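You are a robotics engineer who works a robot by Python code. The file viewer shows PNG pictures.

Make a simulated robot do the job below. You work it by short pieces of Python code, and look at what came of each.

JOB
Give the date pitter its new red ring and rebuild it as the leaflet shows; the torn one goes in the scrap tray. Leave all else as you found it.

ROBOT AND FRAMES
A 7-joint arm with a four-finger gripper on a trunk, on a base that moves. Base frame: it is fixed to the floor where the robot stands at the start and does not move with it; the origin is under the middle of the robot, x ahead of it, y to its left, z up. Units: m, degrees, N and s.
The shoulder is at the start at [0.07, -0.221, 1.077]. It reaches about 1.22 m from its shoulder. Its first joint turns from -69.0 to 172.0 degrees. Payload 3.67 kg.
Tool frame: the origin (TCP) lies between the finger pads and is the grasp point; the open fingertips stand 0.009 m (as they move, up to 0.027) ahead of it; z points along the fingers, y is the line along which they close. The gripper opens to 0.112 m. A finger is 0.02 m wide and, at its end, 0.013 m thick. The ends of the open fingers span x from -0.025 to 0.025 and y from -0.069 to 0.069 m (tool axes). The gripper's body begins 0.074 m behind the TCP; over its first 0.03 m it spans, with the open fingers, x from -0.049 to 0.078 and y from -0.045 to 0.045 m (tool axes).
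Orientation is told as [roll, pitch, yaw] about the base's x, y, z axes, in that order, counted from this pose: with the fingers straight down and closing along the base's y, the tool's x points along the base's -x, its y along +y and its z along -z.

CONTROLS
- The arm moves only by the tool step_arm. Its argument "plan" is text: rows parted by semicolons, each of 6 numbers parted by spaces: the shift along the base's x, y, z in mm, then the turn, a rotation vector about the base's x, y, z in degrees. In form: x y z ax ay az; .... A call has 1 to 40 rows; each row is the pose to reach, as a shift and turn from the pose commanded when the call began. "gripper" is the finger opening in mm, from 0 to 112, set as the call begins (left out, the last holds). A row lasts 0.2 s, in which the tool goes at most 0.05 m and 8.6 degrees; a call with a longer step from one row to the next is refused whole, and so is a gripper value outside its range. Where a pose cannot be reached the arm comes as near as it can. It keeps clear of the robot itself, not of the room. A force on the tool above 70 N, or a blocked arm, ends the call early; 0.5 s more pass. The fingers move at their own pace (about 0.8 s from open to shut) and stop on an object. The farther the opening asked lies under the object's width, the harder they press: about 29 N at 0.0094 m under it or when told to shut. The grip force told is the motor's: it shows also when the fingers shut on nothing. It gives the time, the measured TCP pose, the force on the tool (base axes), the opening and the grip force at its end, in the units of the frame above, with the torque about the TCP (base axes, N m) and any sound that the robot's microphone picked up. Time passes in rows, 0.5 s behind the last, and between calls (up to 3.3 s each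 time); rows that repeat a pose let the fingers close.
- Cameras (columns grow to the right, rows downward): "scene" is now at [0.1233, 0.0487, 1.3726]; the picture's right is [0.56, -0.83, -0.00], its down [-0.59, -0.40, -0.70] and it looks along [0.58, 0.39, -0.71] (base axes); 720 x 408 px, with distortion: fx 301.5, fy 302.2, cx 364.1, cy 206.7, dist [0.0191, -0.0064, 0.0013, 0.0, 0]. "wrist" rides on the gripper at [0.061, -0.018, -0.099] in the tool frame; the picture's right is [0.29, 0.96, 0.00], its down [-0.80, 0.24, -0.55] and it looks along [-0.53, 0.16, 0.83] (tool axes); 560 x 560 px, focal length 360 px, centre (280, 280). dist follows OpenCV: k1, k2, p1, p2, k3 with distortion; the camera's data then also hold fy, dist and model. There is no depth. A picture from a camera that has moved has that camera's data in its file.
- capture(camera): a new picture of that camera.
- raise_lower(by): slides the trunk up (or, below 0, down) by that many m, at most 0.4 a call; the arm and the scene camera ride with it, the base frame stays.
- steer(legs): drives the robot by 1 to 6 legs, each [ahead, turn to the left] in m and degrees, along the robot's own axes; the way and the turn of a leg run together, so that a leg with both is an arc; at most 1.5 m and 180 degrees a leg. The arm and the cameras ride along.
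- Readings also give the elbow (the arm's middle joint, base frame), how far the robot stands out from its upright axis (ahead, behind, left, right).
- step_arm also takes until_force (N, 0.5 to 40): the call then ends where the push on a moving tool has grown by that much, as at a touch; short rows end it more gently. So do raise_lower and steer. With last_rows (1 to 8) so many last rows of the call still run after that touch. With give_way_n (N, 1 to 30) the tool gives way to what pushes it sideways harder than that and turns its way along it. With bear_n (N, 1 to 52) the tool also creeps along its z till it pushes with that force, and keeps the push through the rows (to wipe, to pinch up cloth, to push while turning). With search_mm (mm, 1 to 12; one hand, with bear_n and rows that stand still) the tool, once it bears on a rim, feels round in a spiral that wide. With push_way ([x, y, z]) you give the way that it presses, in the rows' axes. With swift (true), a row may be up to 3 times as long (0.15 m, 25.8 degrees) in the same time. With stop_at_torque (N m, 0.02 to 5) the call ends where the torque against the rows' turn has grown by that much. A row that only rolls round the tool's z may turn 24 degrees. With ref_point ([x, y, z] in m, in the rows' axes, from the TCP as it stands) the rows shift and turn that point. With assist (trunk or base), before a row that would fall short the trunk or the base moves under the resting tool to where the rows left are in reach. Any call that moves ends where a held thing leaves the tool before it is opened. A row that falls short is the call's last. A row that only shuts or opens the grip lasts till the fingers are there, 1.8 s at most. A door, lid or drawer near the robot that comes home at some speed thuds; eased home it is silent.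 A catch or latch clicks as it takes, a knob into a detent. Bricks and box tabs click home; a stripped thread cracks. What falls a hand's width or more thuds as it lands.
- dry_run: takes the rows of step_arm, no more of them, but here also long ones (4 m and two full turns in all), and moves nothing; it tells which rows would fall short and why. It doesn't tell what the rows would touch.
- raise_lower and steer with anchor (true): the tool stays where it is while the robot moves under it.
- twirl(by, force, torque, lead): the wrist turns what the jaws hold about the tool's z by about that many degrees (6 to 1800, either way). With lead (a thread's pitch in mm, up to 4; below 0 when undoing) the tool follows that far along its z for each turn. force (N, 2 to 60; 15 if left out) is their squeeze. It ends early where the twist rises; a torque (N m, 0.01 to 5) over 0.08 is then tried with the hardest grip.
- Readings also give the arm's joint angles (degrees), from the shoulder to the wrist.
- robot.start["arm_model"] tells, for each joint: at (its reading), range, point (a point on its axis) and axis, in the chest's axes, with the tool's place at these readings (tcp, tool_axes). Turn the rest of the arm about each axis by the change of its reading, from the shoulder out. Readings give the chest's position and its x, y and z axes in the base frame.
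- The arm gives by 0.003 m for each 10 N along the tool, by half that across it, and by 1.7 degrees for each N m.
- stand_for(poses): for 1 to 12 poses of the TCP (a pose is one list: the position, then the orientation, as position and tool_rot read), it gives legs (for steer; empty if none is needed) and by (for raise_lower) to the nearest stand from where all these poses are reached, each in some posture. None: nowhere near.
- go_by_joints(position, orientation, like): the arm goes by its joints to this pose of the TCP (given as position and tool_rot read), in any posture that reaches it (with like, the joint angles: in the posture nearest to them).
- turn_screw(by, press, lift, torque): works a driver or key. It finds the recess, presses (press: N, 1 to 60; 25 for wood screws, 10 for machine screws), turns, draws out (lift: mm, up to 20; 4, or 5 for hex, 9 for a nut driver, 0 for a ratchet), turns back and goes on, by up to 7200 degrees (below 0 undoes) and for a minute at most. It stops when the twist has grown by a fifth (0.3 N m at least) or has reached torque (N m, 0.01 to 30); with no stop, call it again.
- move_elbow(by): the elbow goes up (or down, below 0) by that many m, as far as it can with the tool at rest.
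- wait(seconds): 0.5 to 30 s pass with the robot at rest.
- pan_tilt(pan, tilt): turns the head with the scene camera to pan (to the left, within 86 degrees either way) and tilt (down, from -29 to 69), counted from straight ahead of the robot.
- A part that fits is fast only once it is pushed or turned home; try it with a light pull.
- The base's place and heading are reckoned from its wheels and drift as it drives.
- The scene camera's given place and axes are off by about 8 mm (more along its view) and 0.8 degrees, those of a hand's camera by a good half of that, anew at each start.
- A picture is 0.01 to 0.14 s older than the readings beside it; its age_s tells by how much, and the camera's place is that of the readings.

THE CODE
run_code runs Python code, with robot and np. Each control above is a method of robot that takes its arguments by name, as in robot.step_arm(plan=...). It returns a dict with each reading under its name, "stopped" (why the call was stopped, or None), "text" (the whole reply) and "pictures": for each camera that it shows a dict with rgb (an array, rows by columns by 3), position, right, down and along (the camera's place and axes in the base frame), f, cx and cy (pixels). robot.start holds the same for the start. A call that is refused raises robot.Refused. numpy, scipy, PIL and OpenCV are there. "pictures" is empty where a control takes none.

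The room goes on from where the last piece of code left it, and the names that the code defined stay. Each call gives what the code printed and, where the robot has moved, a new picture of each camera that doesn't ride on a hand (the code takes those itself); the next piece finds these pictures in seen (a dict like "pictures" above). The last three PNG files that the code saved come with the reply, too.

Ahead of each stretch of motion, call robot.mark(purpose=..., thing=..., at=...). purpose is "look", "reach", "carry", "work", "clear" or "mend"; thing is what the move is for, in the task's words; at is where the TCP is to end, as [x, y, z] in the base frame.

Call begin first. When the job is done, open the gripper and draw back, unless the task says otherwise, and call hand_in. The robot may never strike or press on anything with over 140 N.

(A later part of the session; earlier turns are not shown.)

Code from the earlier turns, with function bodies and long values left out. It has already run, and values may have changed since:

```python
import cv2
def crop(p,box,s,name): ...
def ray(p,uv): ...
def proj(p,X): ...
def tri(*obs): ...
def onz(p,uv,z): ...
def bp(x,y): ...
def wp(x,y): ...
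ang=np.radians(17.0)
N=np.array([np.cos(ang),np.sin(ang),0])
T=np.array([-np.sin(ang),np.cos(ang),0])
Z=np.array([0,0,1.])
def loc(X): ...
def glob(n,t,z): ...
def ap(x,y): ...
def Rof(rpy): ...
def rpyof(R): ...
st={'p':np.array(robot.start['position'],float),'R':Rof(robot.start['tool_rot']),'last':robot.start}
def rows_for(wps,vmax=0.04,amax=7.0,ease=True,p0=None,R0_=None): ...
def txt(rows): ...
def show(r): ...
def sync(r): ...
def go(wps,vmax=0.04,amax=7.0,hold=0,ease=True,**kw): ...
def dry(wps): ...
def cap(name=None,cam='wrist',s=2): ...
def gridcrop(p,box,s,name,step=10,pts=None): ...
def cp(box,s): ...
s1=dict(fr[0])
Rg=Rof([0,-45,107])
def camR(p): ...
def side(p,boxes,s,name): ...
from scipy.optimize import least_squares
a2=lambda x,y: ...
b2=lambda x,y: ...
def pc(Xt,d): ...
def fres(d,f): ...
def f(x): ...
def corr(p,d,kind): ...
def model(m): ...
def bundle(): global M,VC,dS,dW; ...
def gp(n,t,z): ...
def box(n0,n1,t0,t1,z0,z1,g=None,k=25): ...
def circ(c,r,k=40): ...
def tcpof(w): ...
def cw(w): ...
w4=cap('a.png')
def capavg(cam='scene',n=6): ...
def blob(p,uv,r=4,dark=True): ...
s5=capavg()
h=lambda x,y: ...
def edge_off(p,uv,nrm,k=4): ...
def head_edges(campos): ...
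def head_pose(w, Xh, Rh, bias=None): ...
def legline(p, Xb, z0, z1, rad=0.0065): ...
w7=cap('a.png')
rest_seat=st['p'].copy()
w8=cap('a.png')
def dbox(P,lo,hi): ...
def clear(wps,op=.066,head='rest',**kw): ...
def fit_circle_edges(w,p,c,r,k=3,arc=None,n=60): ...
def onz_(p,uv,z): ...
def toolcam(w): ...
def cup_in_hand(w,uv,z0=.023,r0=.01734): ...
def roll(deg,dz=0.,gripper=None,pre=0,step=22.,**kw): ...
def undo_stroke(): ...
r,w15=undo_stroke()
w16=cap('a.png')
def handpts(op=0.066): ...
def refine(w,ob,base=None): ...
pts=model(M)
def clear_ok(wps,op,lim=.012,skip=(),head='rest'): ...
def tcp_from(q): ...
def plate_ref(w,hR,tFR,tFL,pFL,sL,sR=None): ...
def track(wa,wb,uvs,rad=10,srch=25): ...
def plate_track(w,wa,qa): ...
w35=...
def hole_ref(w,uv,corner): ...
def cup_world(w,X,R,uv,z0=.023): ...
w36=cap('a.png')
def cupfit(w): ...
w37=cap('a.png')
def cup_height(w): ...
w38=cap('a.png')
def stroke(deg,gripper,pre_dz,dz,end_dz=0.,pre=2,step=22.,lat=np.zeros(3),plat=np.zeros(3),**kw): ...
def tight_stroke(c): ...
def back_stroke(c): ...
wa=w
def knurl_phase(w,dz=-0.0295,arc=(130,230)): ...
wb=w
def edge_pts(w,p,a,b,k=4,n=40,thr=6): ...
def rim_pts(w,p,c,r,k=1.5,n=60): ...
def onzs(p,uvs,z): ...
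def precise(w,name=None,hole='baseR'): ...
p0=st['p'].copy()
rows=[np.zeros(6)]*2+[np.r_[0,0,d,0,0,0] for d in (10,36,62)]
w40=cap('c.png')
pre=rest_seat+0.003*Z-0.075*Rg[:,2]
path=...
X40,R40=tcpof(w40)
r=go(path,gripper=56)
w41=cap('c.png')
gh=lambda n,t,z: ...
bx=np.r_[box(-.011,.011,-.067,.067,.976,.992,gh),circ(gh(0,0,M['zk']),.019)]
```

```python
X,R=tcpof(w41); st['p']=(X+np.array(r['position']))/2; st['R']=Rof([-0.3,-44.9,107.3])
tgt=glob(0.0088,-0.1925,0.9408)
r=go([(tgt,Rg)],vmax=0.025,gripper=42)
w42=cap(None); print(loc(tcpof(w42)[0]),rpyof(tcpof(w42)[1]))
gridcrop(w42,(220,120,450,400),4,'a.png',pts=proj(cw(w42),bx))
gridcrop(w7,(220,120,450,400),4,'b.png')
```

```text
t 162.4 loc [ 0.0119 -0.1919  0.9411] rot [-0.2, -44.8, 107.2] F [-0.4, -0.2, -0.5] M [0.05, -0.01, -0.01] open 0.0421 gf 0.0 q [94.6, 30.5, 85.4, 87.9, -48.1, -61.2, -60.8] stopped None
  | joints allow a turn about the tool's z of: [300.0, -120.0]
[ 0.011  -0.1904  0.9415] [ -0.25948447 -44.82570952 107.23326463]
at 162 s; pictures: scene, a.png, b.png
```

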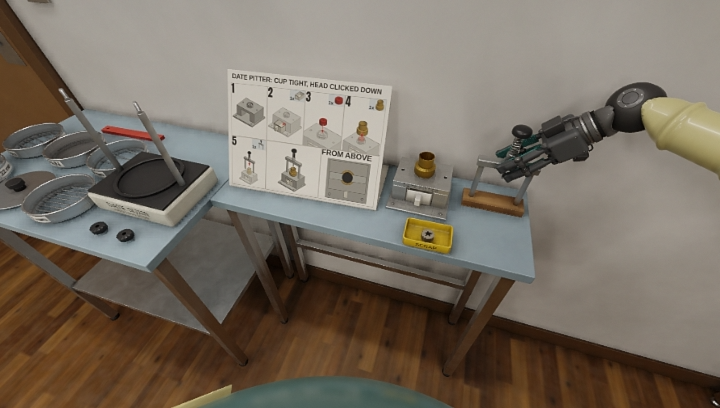

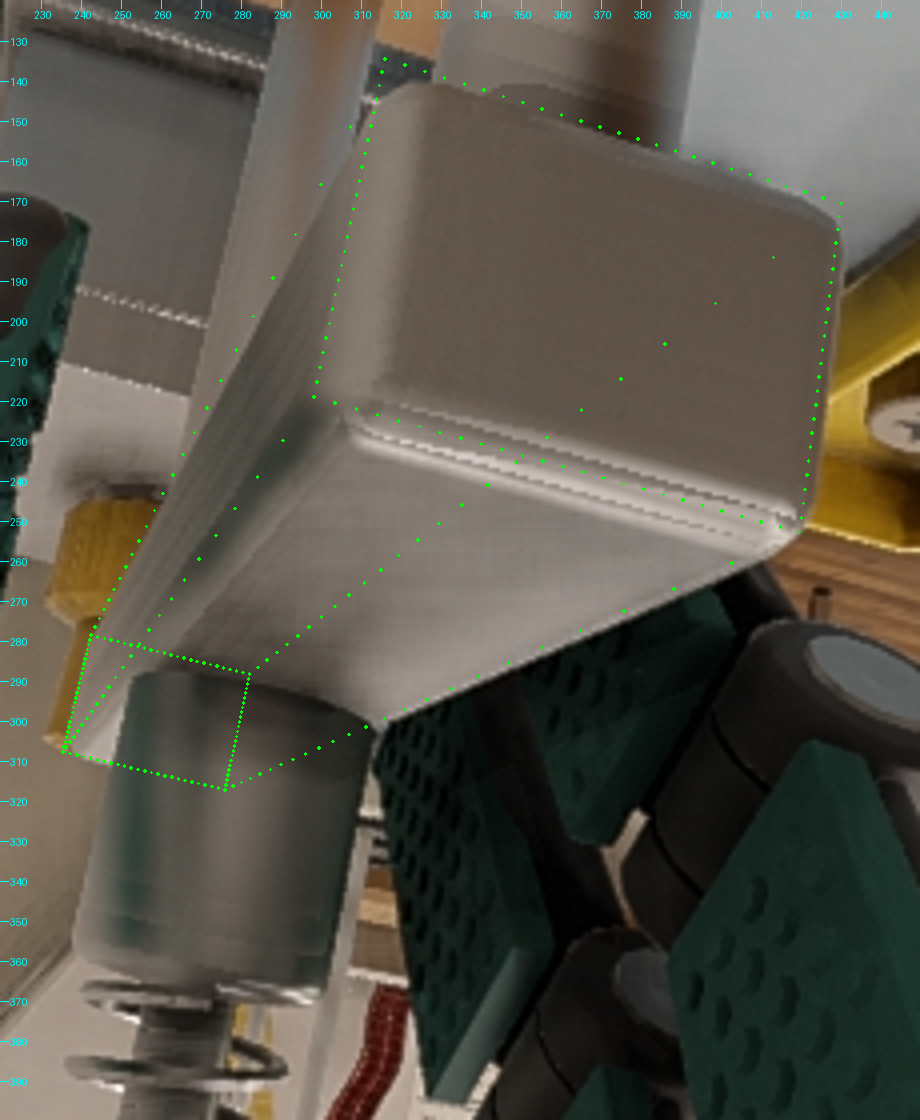

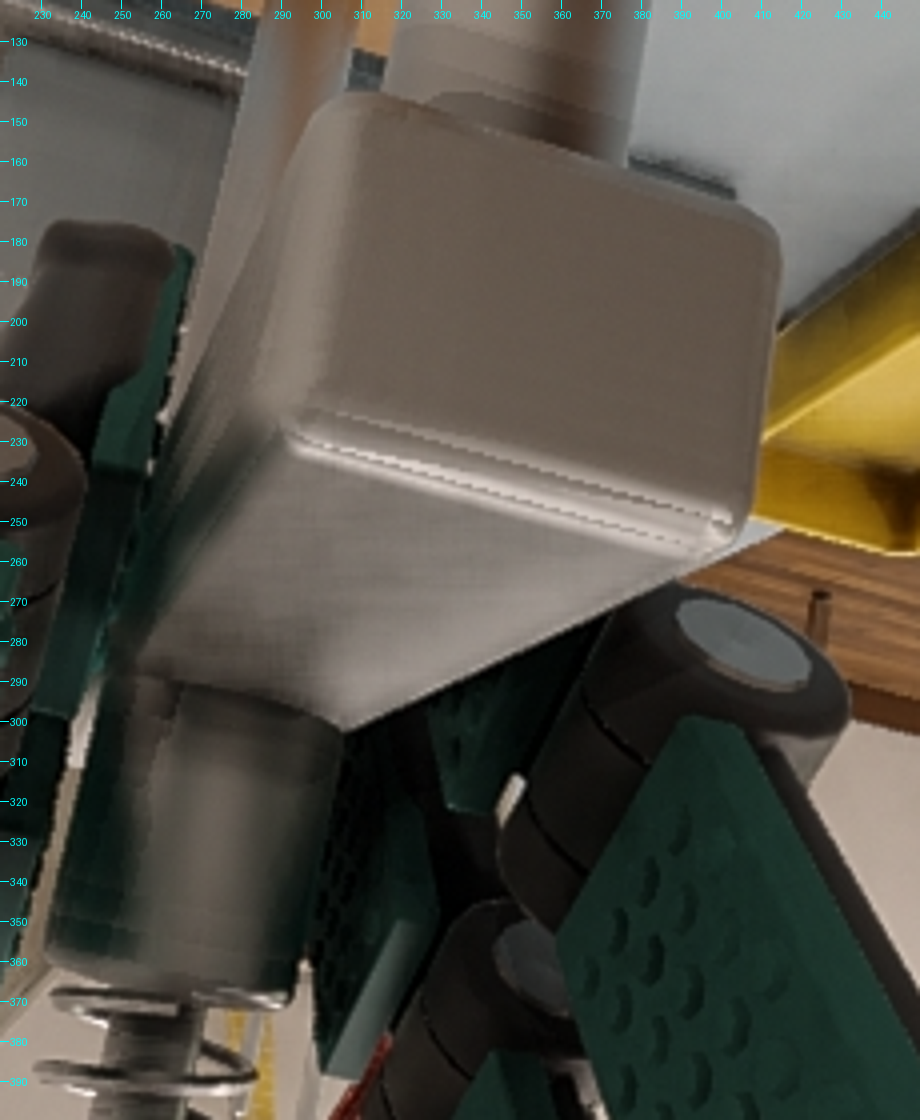

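```python
Rg2=Rof([0.15,-45.1,106.8])
p_=st['p']-0.0024*N-0.0006*T
r=go([(p_,Rg2)],gripper=0,hold=2)
w43=cap('a.png'); print(loc(tcpof(w43)[0]),rpyof(tcpof(w43)[1]))
```

```text
t 163.1 loc [ 0.0081 -0.1927  0.9405] rot [0.1, -44.7, 106.9] F [-0.4, -0.9, -0.1] M [0.0, -0.02, 0.0] open 0.024 gf 28.3 q [94.7, 30.7, 85.2, 88.3, -48.0, -61.2, -60.5] stopped None
  | mean force: [0.23, -0.11, -0.07]
  | joints allow a turn about the tool's z of: [300.0, -120.0]
[ 0.0088 -0.1929  0.941 ] [ 6.18861173e-02 -4.46155743e+01  1.06986357e+02]
at 163 s; pictures: scene, a.png
```

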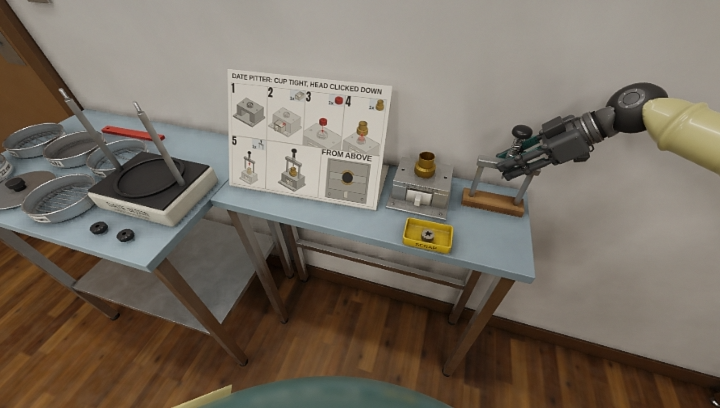

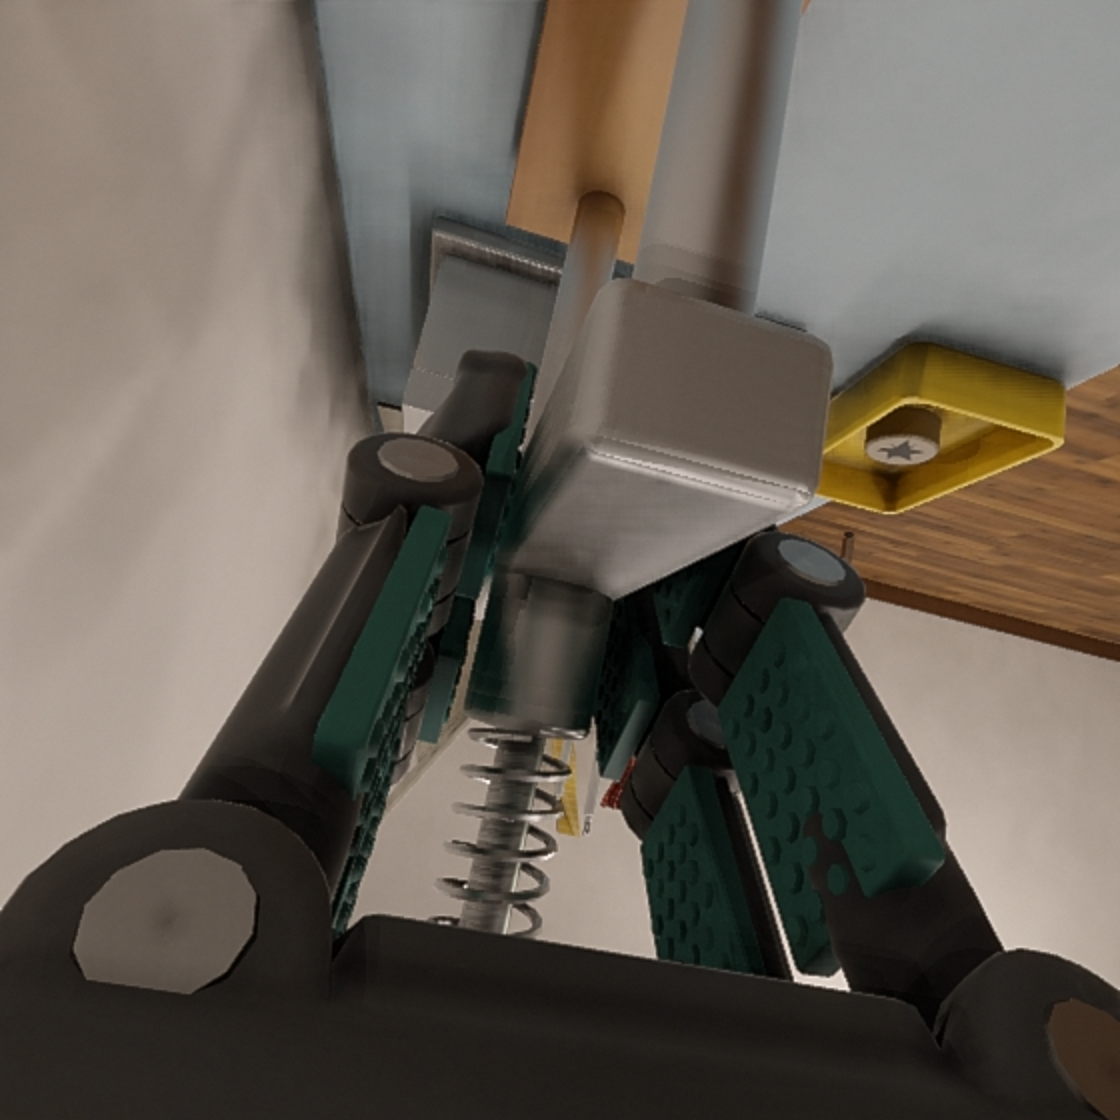

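```python
p0=st['p'].copy(); seat2=p0-((M['hn']-M['cn'])*N+(M['ht']-M['ct'])*T+(M['zh']-M['zt'])*Z)+0.0005*N
print(loc(seat2))
path=[(p0+0.035*Z,Rg2),(p0+0.10*Z+0.02*T-0.002*N,Rg2),(p0+0.138*Z+0.08*T-0.006*N,Rg2),(seat2+0.092*Z-0.04*T,Rg2),(seat2+0.075*Z-0.006*T,Rg2),(seat2+0.05*Z,Rg2),(seat2+0.022*Z,Rg2)]
robot.mark(purpose='carry',thing="the date pitter's head, onto the base",at=list(seat2))
r=go(path,vmax=0.028)
w44=cap('a.png'); print(loc(st['p']),loc(tcpof(w44)[0]),rpyof(tcpof(w44)[1]))
s44=capavg(); gridcrop(s44,(385,110,475,190),12,'b.png')
```

```text
[-0.003  -0.0083  0.9907]
t 166.3 loc [-0.0016 -0.0086  1.0135] rot [0.1, -44.7, 106.9] F [-0.1, 0.1, -1.8] M [-0.01, -0.04, 0.0] open 0.024 gf 28.6 q [101.4, 17.1, 85.2, 88.3, -48.2, -54.6, -46.7] stopped None
  | joints allow a turn about the tool's z of: [280.0, -130.0]
[-0.003  -0.0083  1.0127] [-5.0000e-04 -8.0000e-03  1.0137e+00] [  0.24549142 -44.6987742  106.96965617]
at 166 s; pictures: scene, a.png, b.png
```

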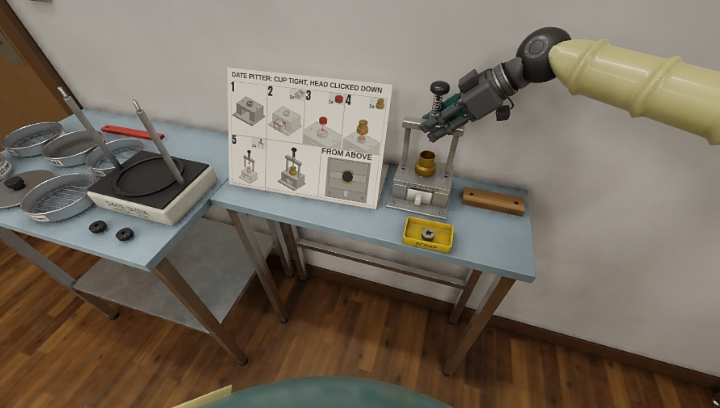

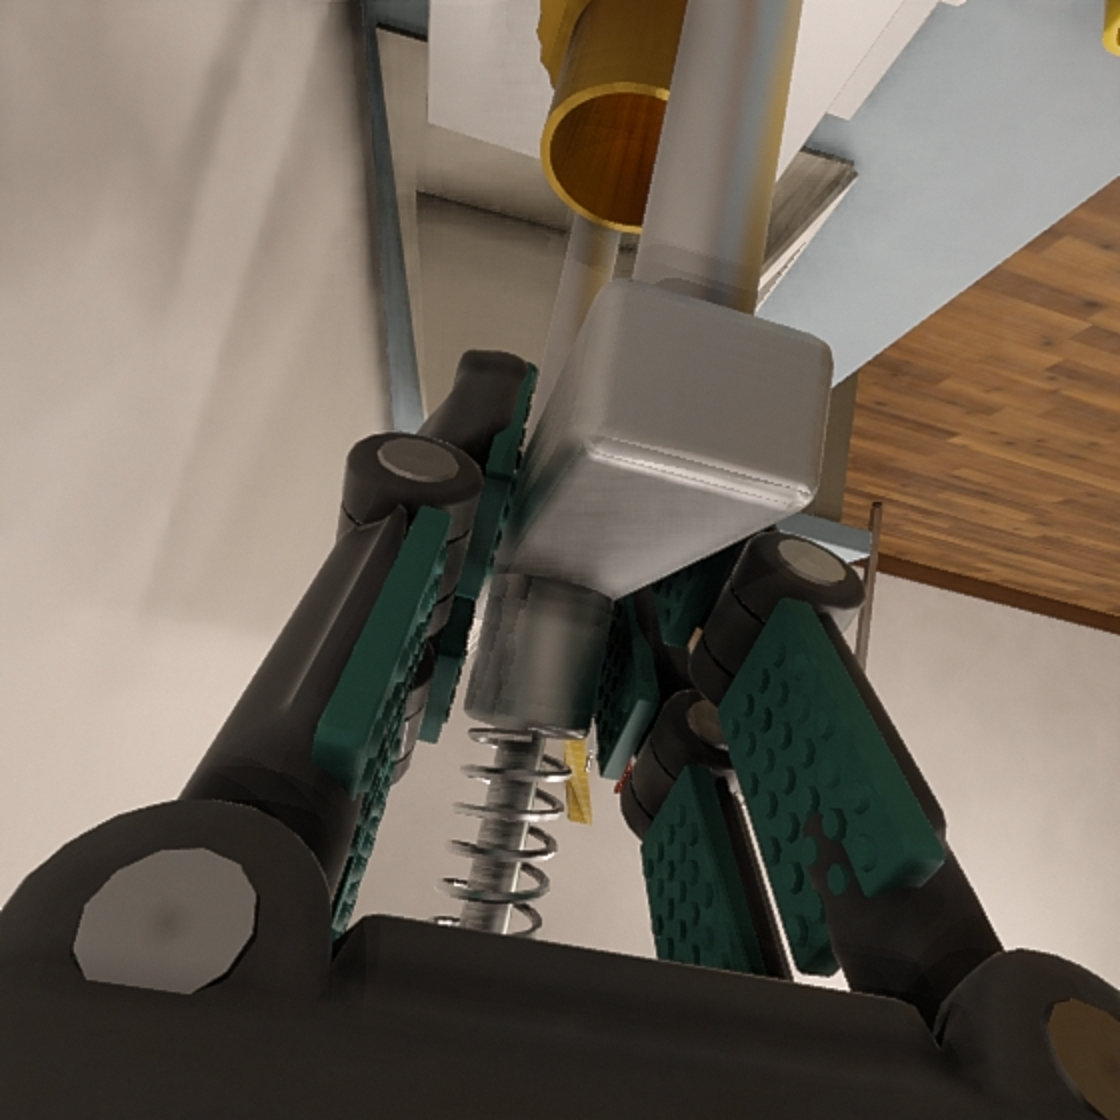

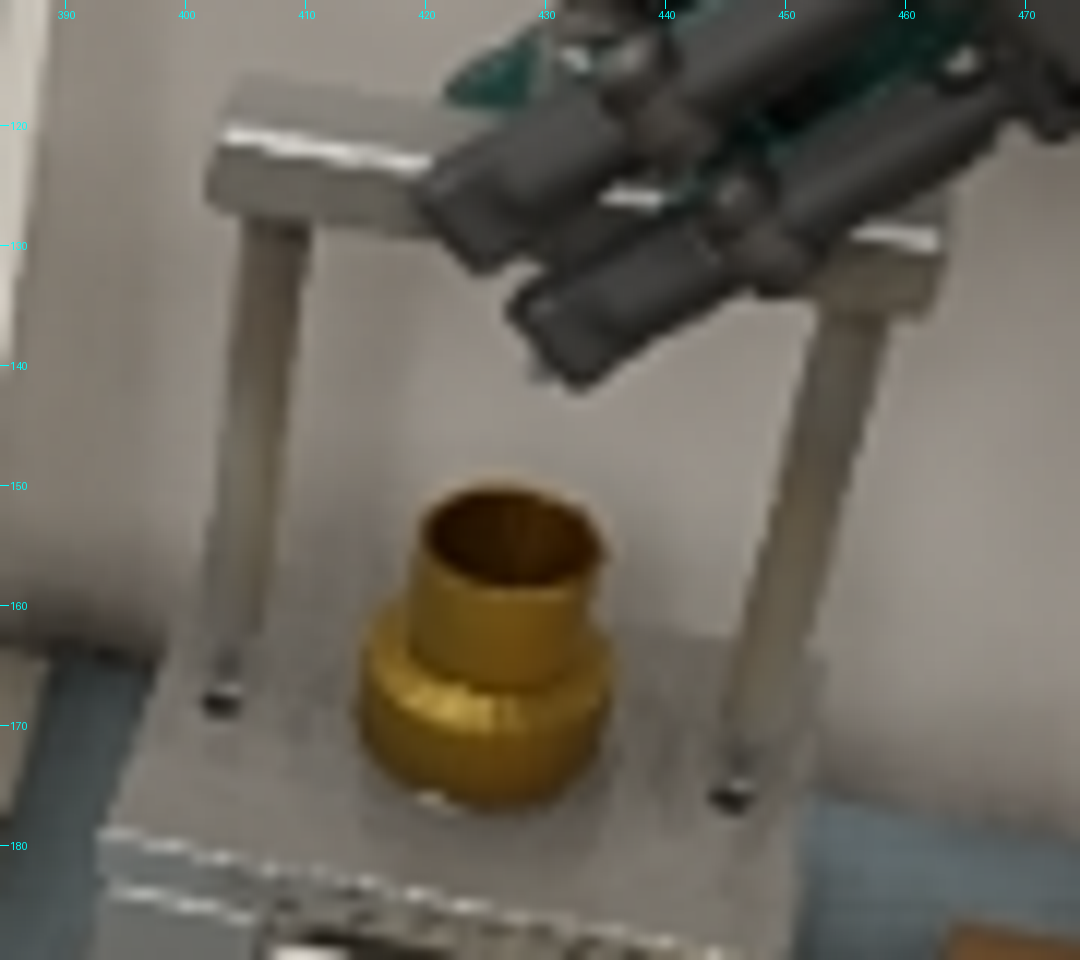

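```python
def align_scene(s,ref,qref):
    ga=cv2.cvtColor(ref['rgb'],cv2.COLOR_RGB2GRAY);gb=cv2.cvtColor(s['rgb'],cv2.COLOR_RGB2GRAY)
    X=[pts[k] for k in('cuptop','plateFL','plateFR','topFL','topFR')]+[gp(-.06,0,.83),glob(-.122,.012,.825),glob(-.186,-.094,.825),glob(-.095,.10,.81),glob(-.06,.15,.9)]
    pa=np.array([proj(qref,x) for x in X],np.float32).reshape(-1,1,2)
    pb,ok,er=cv2.calcOpticalFlowPyrLK(ga,gb,pa,None,winSize=(13,13),maxLevel=1); d=np.median((pb-pa).reshape(-1,2),0); print('shift',d.round(2),(pb-pa).reshape(-1,2).std(0).round(2))
    q=dict(qref); q['cx']=qref['cx']+d[0]; q['cy']=qref['cy']+d[1]; q['rgb']=s['rgb']; return q
S5=refine(s5,[(k,blob(s5,proj(corr(s5,dS,'s'),pts[k])),.15) for k in('baseL','baseR')],corr(s5,dS,'s'))
S44=align_scene(s44,s5,S5); S1=align_scene(s1,s5,S5)
for k in('baseL','baseR'): print(k,legline(S44,pts[k],.90,.985),'seated',legline(S1,pts[k],.885,.96)[0])
# wrist: camera pose from the cup rim and plate corners, then legs
def rim_ref(w,extra):
    p=cw(w)
    for it in range(3):
        an=np.radians(np.linspace(-75,80,30))+ang; d=np.c_[np.cos(an),np.sin(an),0*an]; c=gp(0,0,.925); uv=proj(p,c+.01734*d); nr=proj(p,c+.0177*d)-uv; nr/=np.linalg.norm(nr,axis=1)[:,None]
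        off,sc=edge_off(w,uv,nr,4 if it==0 else 1.5); rim=uv+nr*off[:,None]
        def f(e):
            q=corr(cw(w),e,'s'); r=list((np.linalg.norm(onzs(q,rim,.925)[:,:2]-c[:2],axis=1)-.01734)/.0003)
            for k,u in extra: r+=list((proj(q,pts[k])-u)/.6)
            return np.r_[r,e[:3]/.001,e[3:]/np.radians(.08)]
        s=least_squares(f,np.zeros(6),x_scale=.001,loss='cauchy'); p=corr(cw(w),s.x,'s')
    p['rgb']=w['rgb']; X,R=tcp_from(p); print(loc(X),rpyof(R).round(2),np.median(np.abs(s.fun)).round(2)); return p
q4=rim_ref(w4,[('topBL',h(416,185))]); q44=rim_ref(w44,[('topBL',h(428,122)),('plateFL',h(848,120))])
L=np.array([pts[k]+z*Z for k in('baseL','baseR') for z in np.arange(0,.13,.005)]); 
E_=np.array([pts[k]+z*Z+s_*.0065*N for k in('baseL','baseR') for z in np.arange(0,.13,.005) for s_ in(1,-1)])
gridcrop(w44,(250,0,420,200),6,'a.png',pts=np.r_[proj(q44,E_),proj(q44,circ(gp(0,0,.925),.01734))])
gridcrop(w4,(250,0,420,200),6,'b.png',pts=np.r_[proj(q4,E_),proj(q4,circ(gp(0,0,.925),.01734))])
gridcrop(s44,(385,110,475,190),12,'c.png',pts=proj(S44,L))
```

```text
refine [ 0. -0.  0.] [-0.07 -0.05  0.05] [-0.1  0.2  0.1 -0.2]
shift [ 0.09 -0.09] [0.09 0.07]
shift [-0.04  0.17] [0.18 0.29]
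baseL (array([0.3, 0.6, 0.2, 0.8, 0.6, 0.3, 0.4, 0.2, 0.2, 0.1, 0.2, 0.4]), array([0.99, 0.12])) seated [-1.4 -1.  -0.1  0.6  0.3  0.2  0.6  0.4  0.2  0.6  0.2 -0. ]
baseR (array([1.9, 1.4, 0.7, 0.5, 0.7, 1. , 0.8, 0.7, 0.7, 0.5, 0.5, 0.8]), array([0.97, 0.24])) seated [ 1.8 -2.3 -1.5 -0.7 -0.1  0.3 -0.1  0.4  0.4  0.3  0.2  0. ]
[ 4.000e-04 -7.300e-03  9.894e-01] [  0.21 -45.15 106.97] 0.16
[-0.0018 -0.0078  1.0131] [  0.23 -44.7  106.97] 0.1
at 166 s; pictures: a.png, b.png, c.png
```

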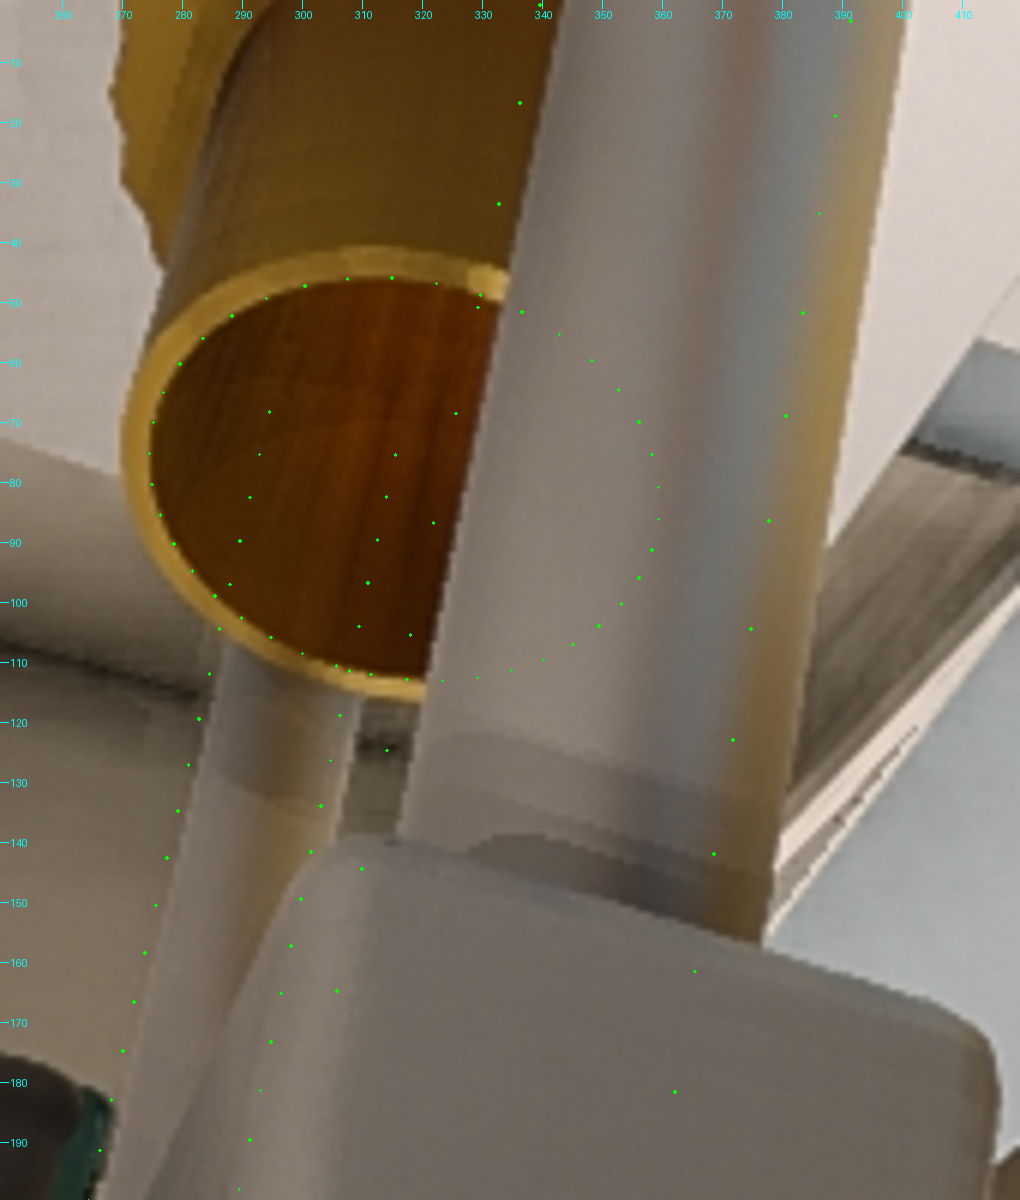

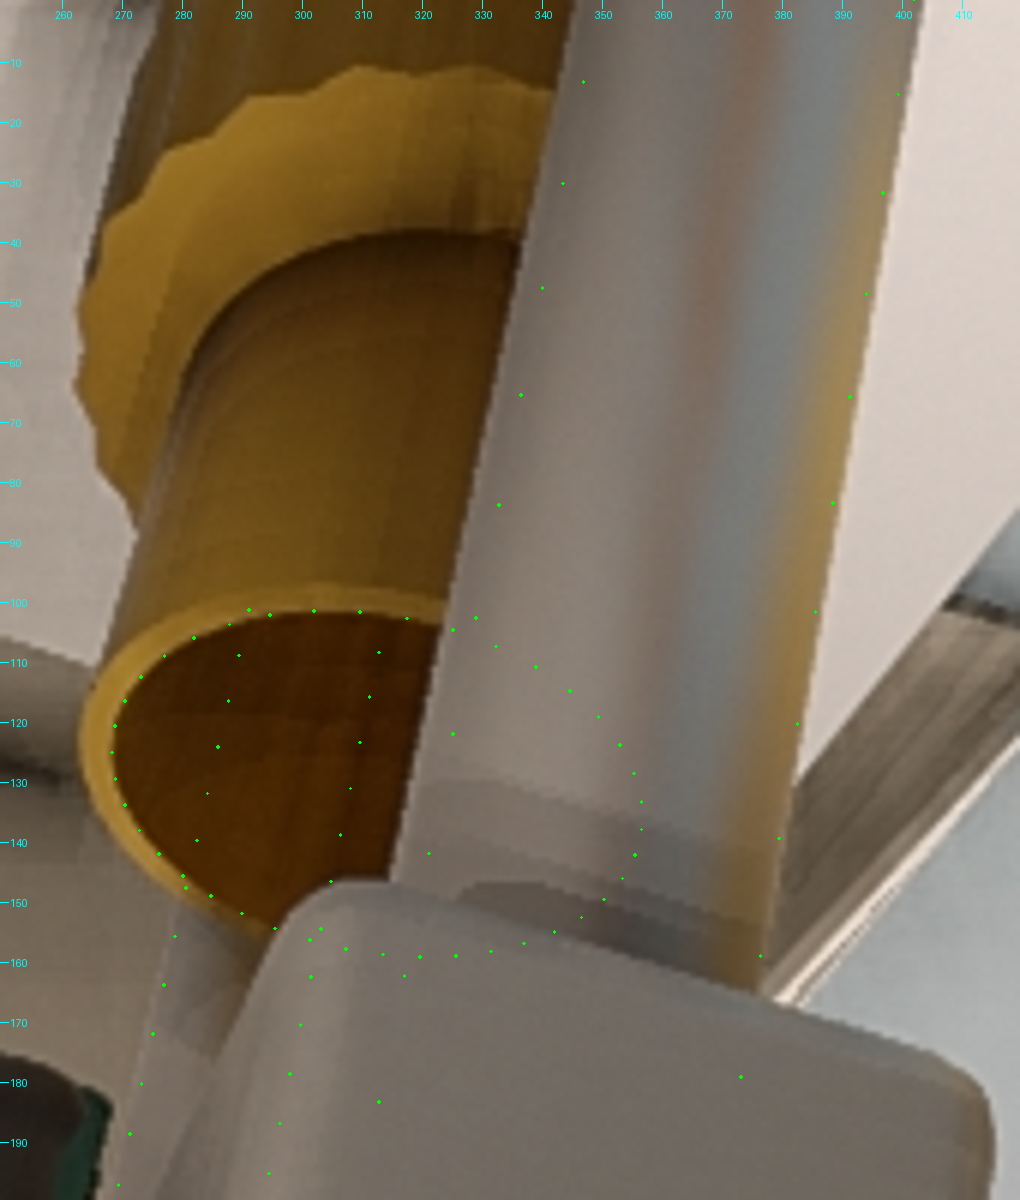

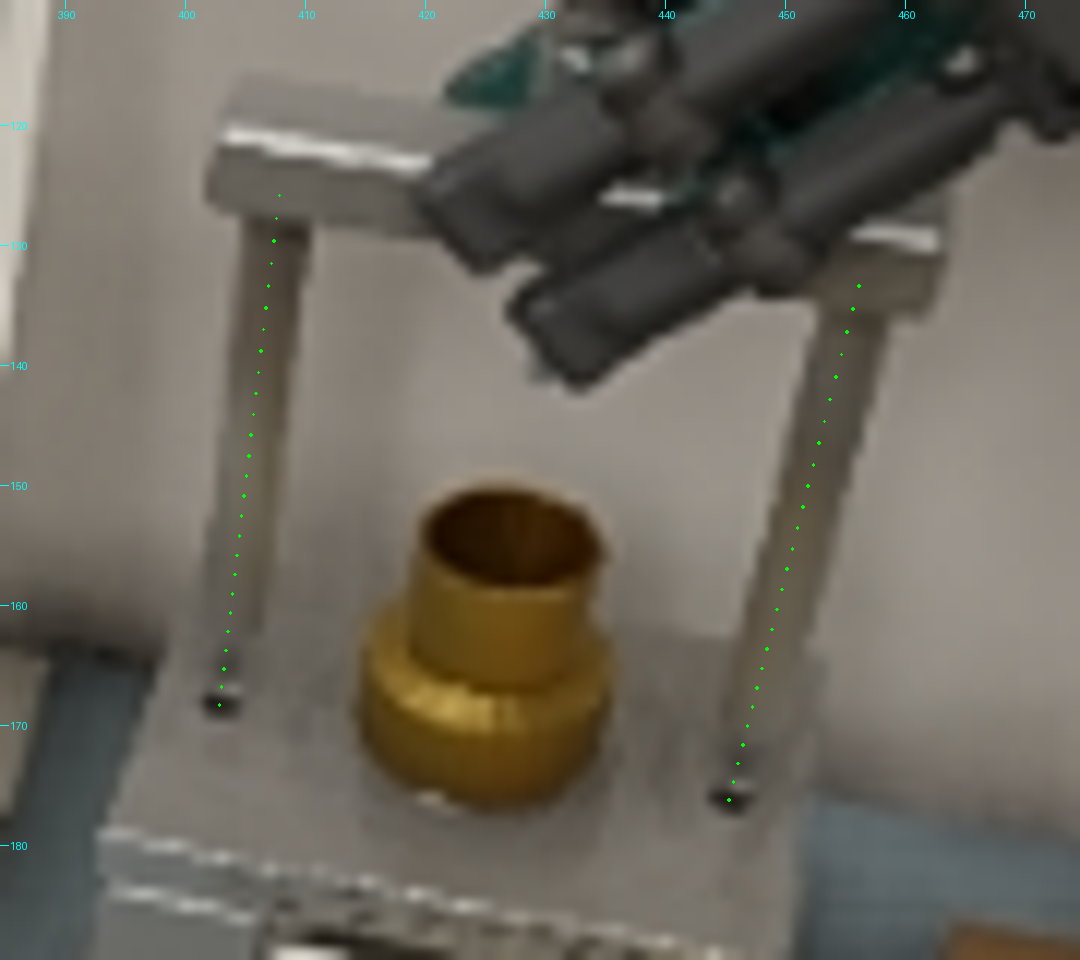

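```python
p_=st['p']+0.002*N+0.0003*T
r=go([(p_-0.003*Z,Rg2),(p_-0.024*Z,Rg2)],vmax=0.003,until_force=6,ease=False)
w45=cap('a.png'); print(loc(tcpof(w45)[0]),rpyof(tcpof(w45)[1]))
s45=capavg(); gridcrop(s45,(385,110,475,190),12,'b.png')
```

```text
t 168.5 loc [-3.00e-04 -8.70e-03  9.97e-01] rot [0.4, -44.6, 106.8] F [0.0, -0.6, -7.2] M [-0.11, 0.07, -0.04] open 0.024 gf 28.9 q [100.8, 16.9, 84.3, 88.3, -48.3, -53.8, -47.3] stopped stopped in row 8: the force on the tool changed by as much as was asked; the commanded pose now lies on the row's line, as far along as the tool got
  | joints allow a turn about the tool's z of: [280.0, -130.0]
  | stopped in row 8: the force on the tool changed by as much as was asked; the commanded pose now lies on the row's line, as far along as the tool got
[ 2.000e-04 -8.100e-03  9.986e-01] [  0.43123163 -44.67810544 106.83979338]
at 168 s; pictures: scene, a.png, b.png
```

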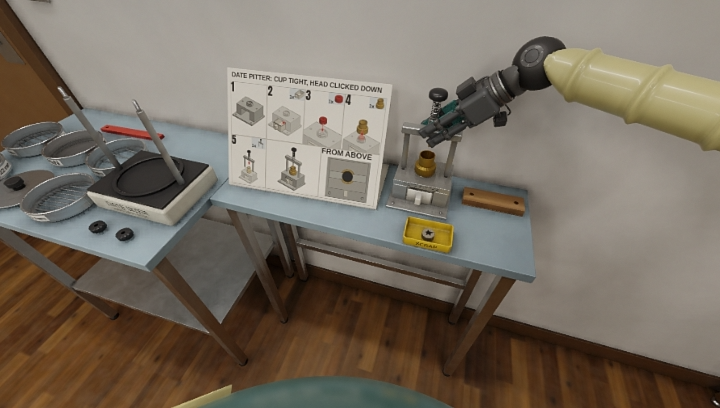

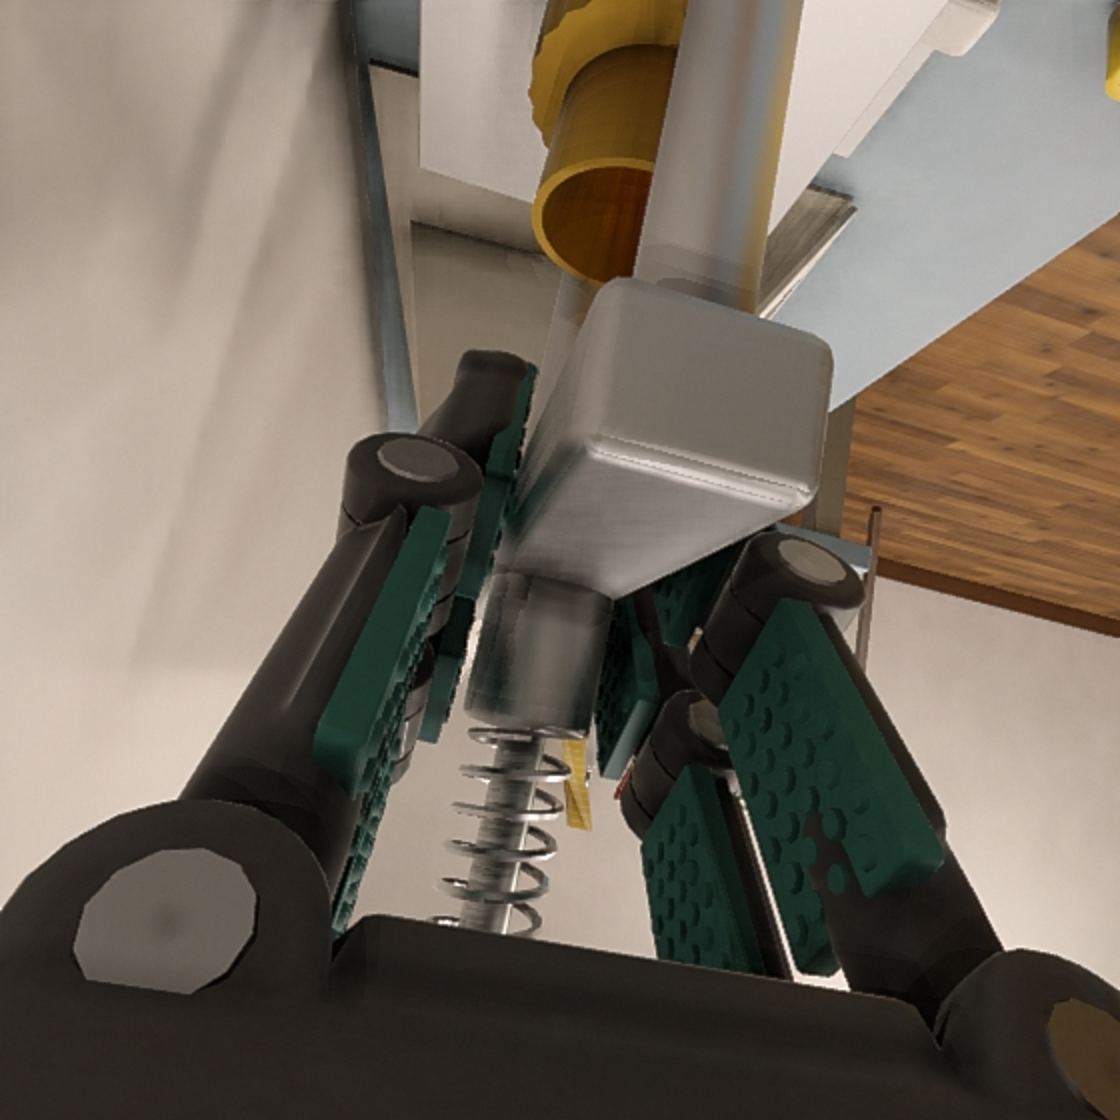

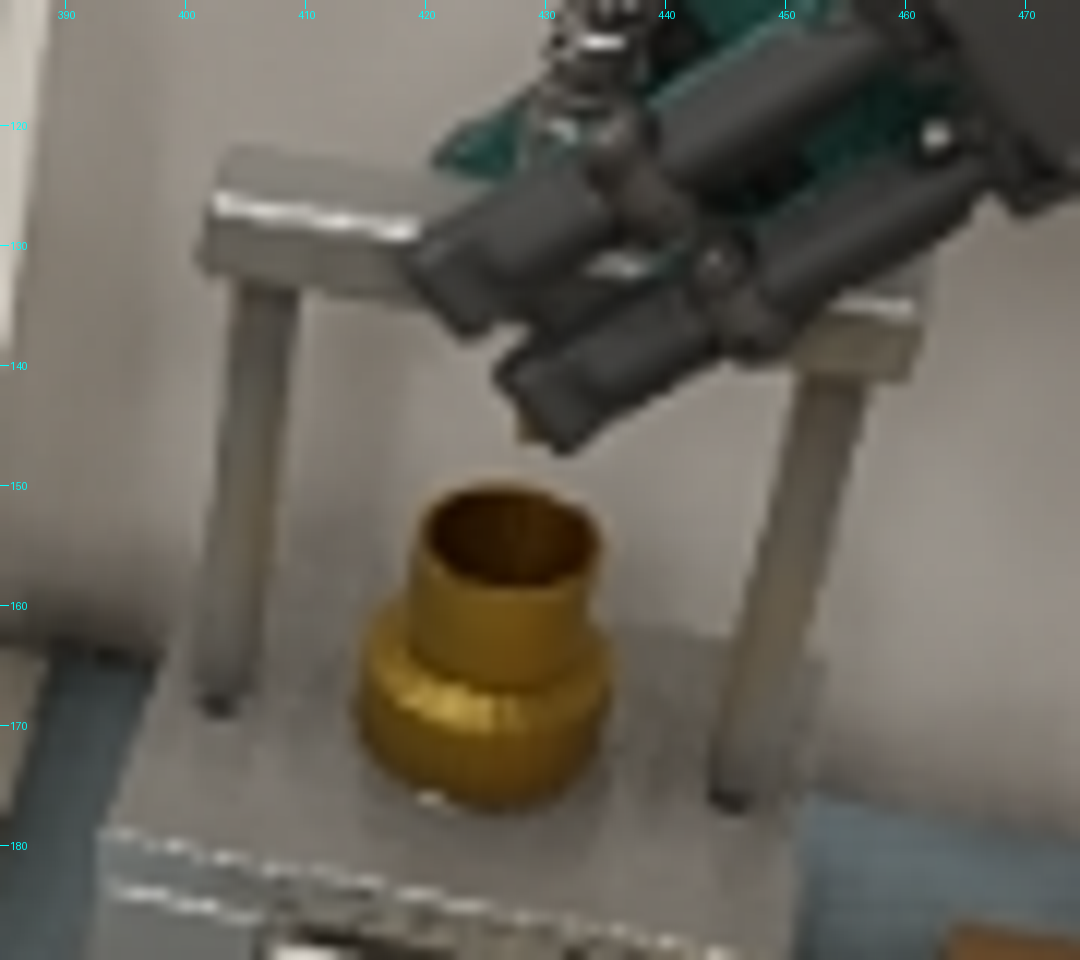

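```python
robot.mark(purpose='work',thing="the date pitter's head (click down)",at=list(gp(0,-.008,.9905)))
p_=st['p'].copy(); Rn=st['R'].copy()
r=go([(p_-0.018*Z,Rn)],vmax=0.002,until_force=36,ease=False)
w46=cap('a.png'); print(loc(tcpof(w46)[0]),rpyof(tcpof(w46)[1]))
s46=capavg(); gridcrop(s46,(385,110,475,190),12,'b.png')
```

```text
t 170.6 loc [-0.0011 -0.0085  0.9904] rot [-0.2, -45.5, 107.3] F [-0.3, 3.3, 18.1] M [0.36, 0.05, 0.01] open 0.024 gf 28.9 q [100.1, 17.2, 84.1, 88.7, -48.3, -52.6, -48.1] stopped None
  | joints allow a turn about the tool's z of: [280.0, -130.0]
  | heard: snap
[-3.000e-04 -8.100e-03  9.907e-01] [ -0.29404301 -45.5637027  107.29130397]
at 171 s; pictures: scene, a.png, b.png
```

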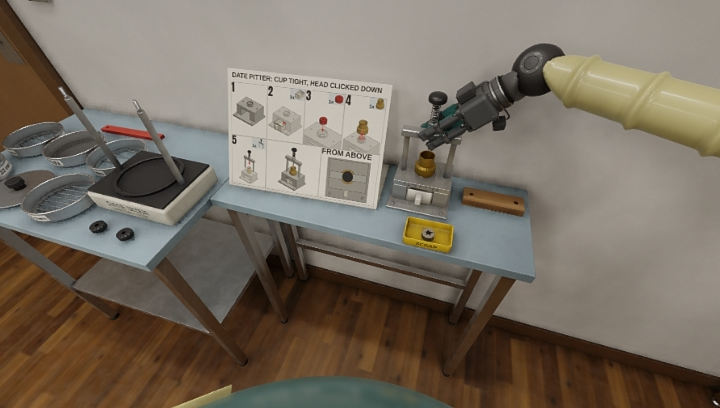

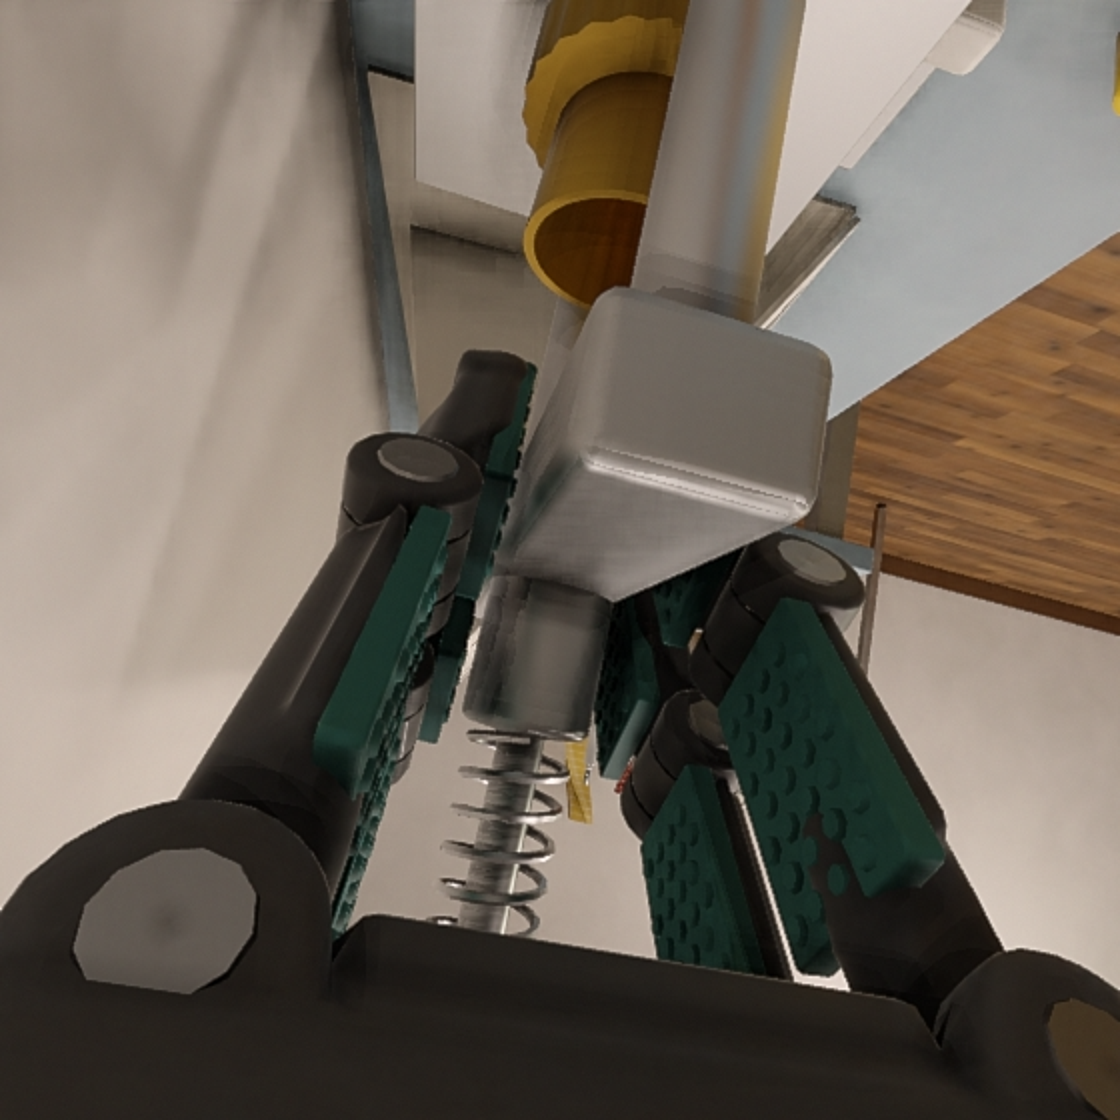

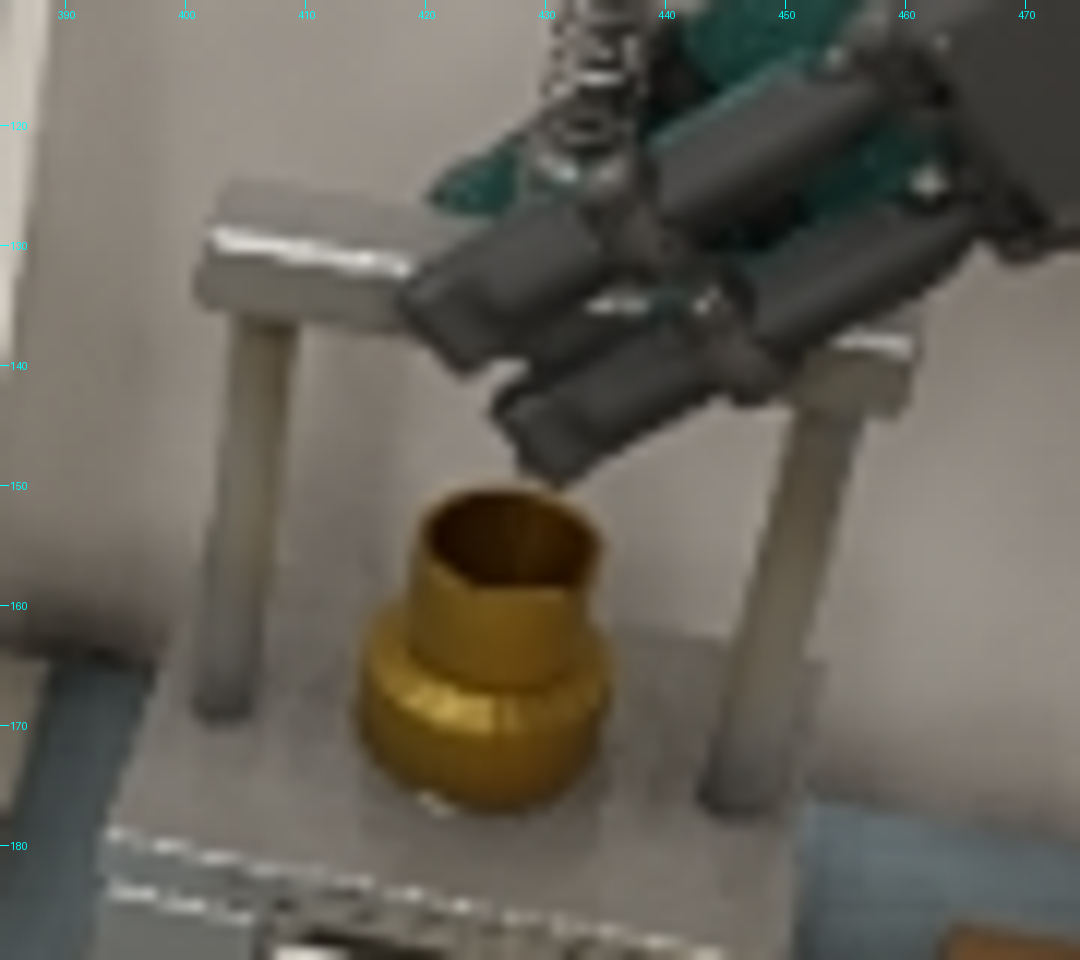

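```python
p_=st['p'].copy()
rows=[np.r_[0,0,d,0,0,0] for d in (3,6,8,9.5,10.5,11.2,11.2)]
r=robot.step_arm(plan=txt(rows)); st['p']=p_+0.0112*Z; st['last']=r; show(r)
w47=cap('a.png'); print(loc(tcpof(w47)[0]),rpyof(tcpof(w47)[1]))
q47=rim_ref(w47,[])
```

```text
t 172.1 loc [ 0.     -0.0081  0.9908] rot [0.4, -45.0, 106.9] F [0.3, -2.7, -3.6] M [0.15, 0.07, 0.01] open 0.024 gf 28.5 q [100.4, 17.0, 83.8, 88.5, -48.1, -53.0, -47.9] stopped None
  | joints allow a turn about the tool's z of: [280.0, -130.0]
[-0.0018 -0.0076  0.9913] [ 2.81082401e-02 -4.49538692e+01  1.07125284e+02]
[-4.000e-04 -8.100e-03  9.908e-01] [ 2.0000e-02 -4.4940e+01  1.0713e+02] 0.12
at 172 s; pictures: scene, a.png
```

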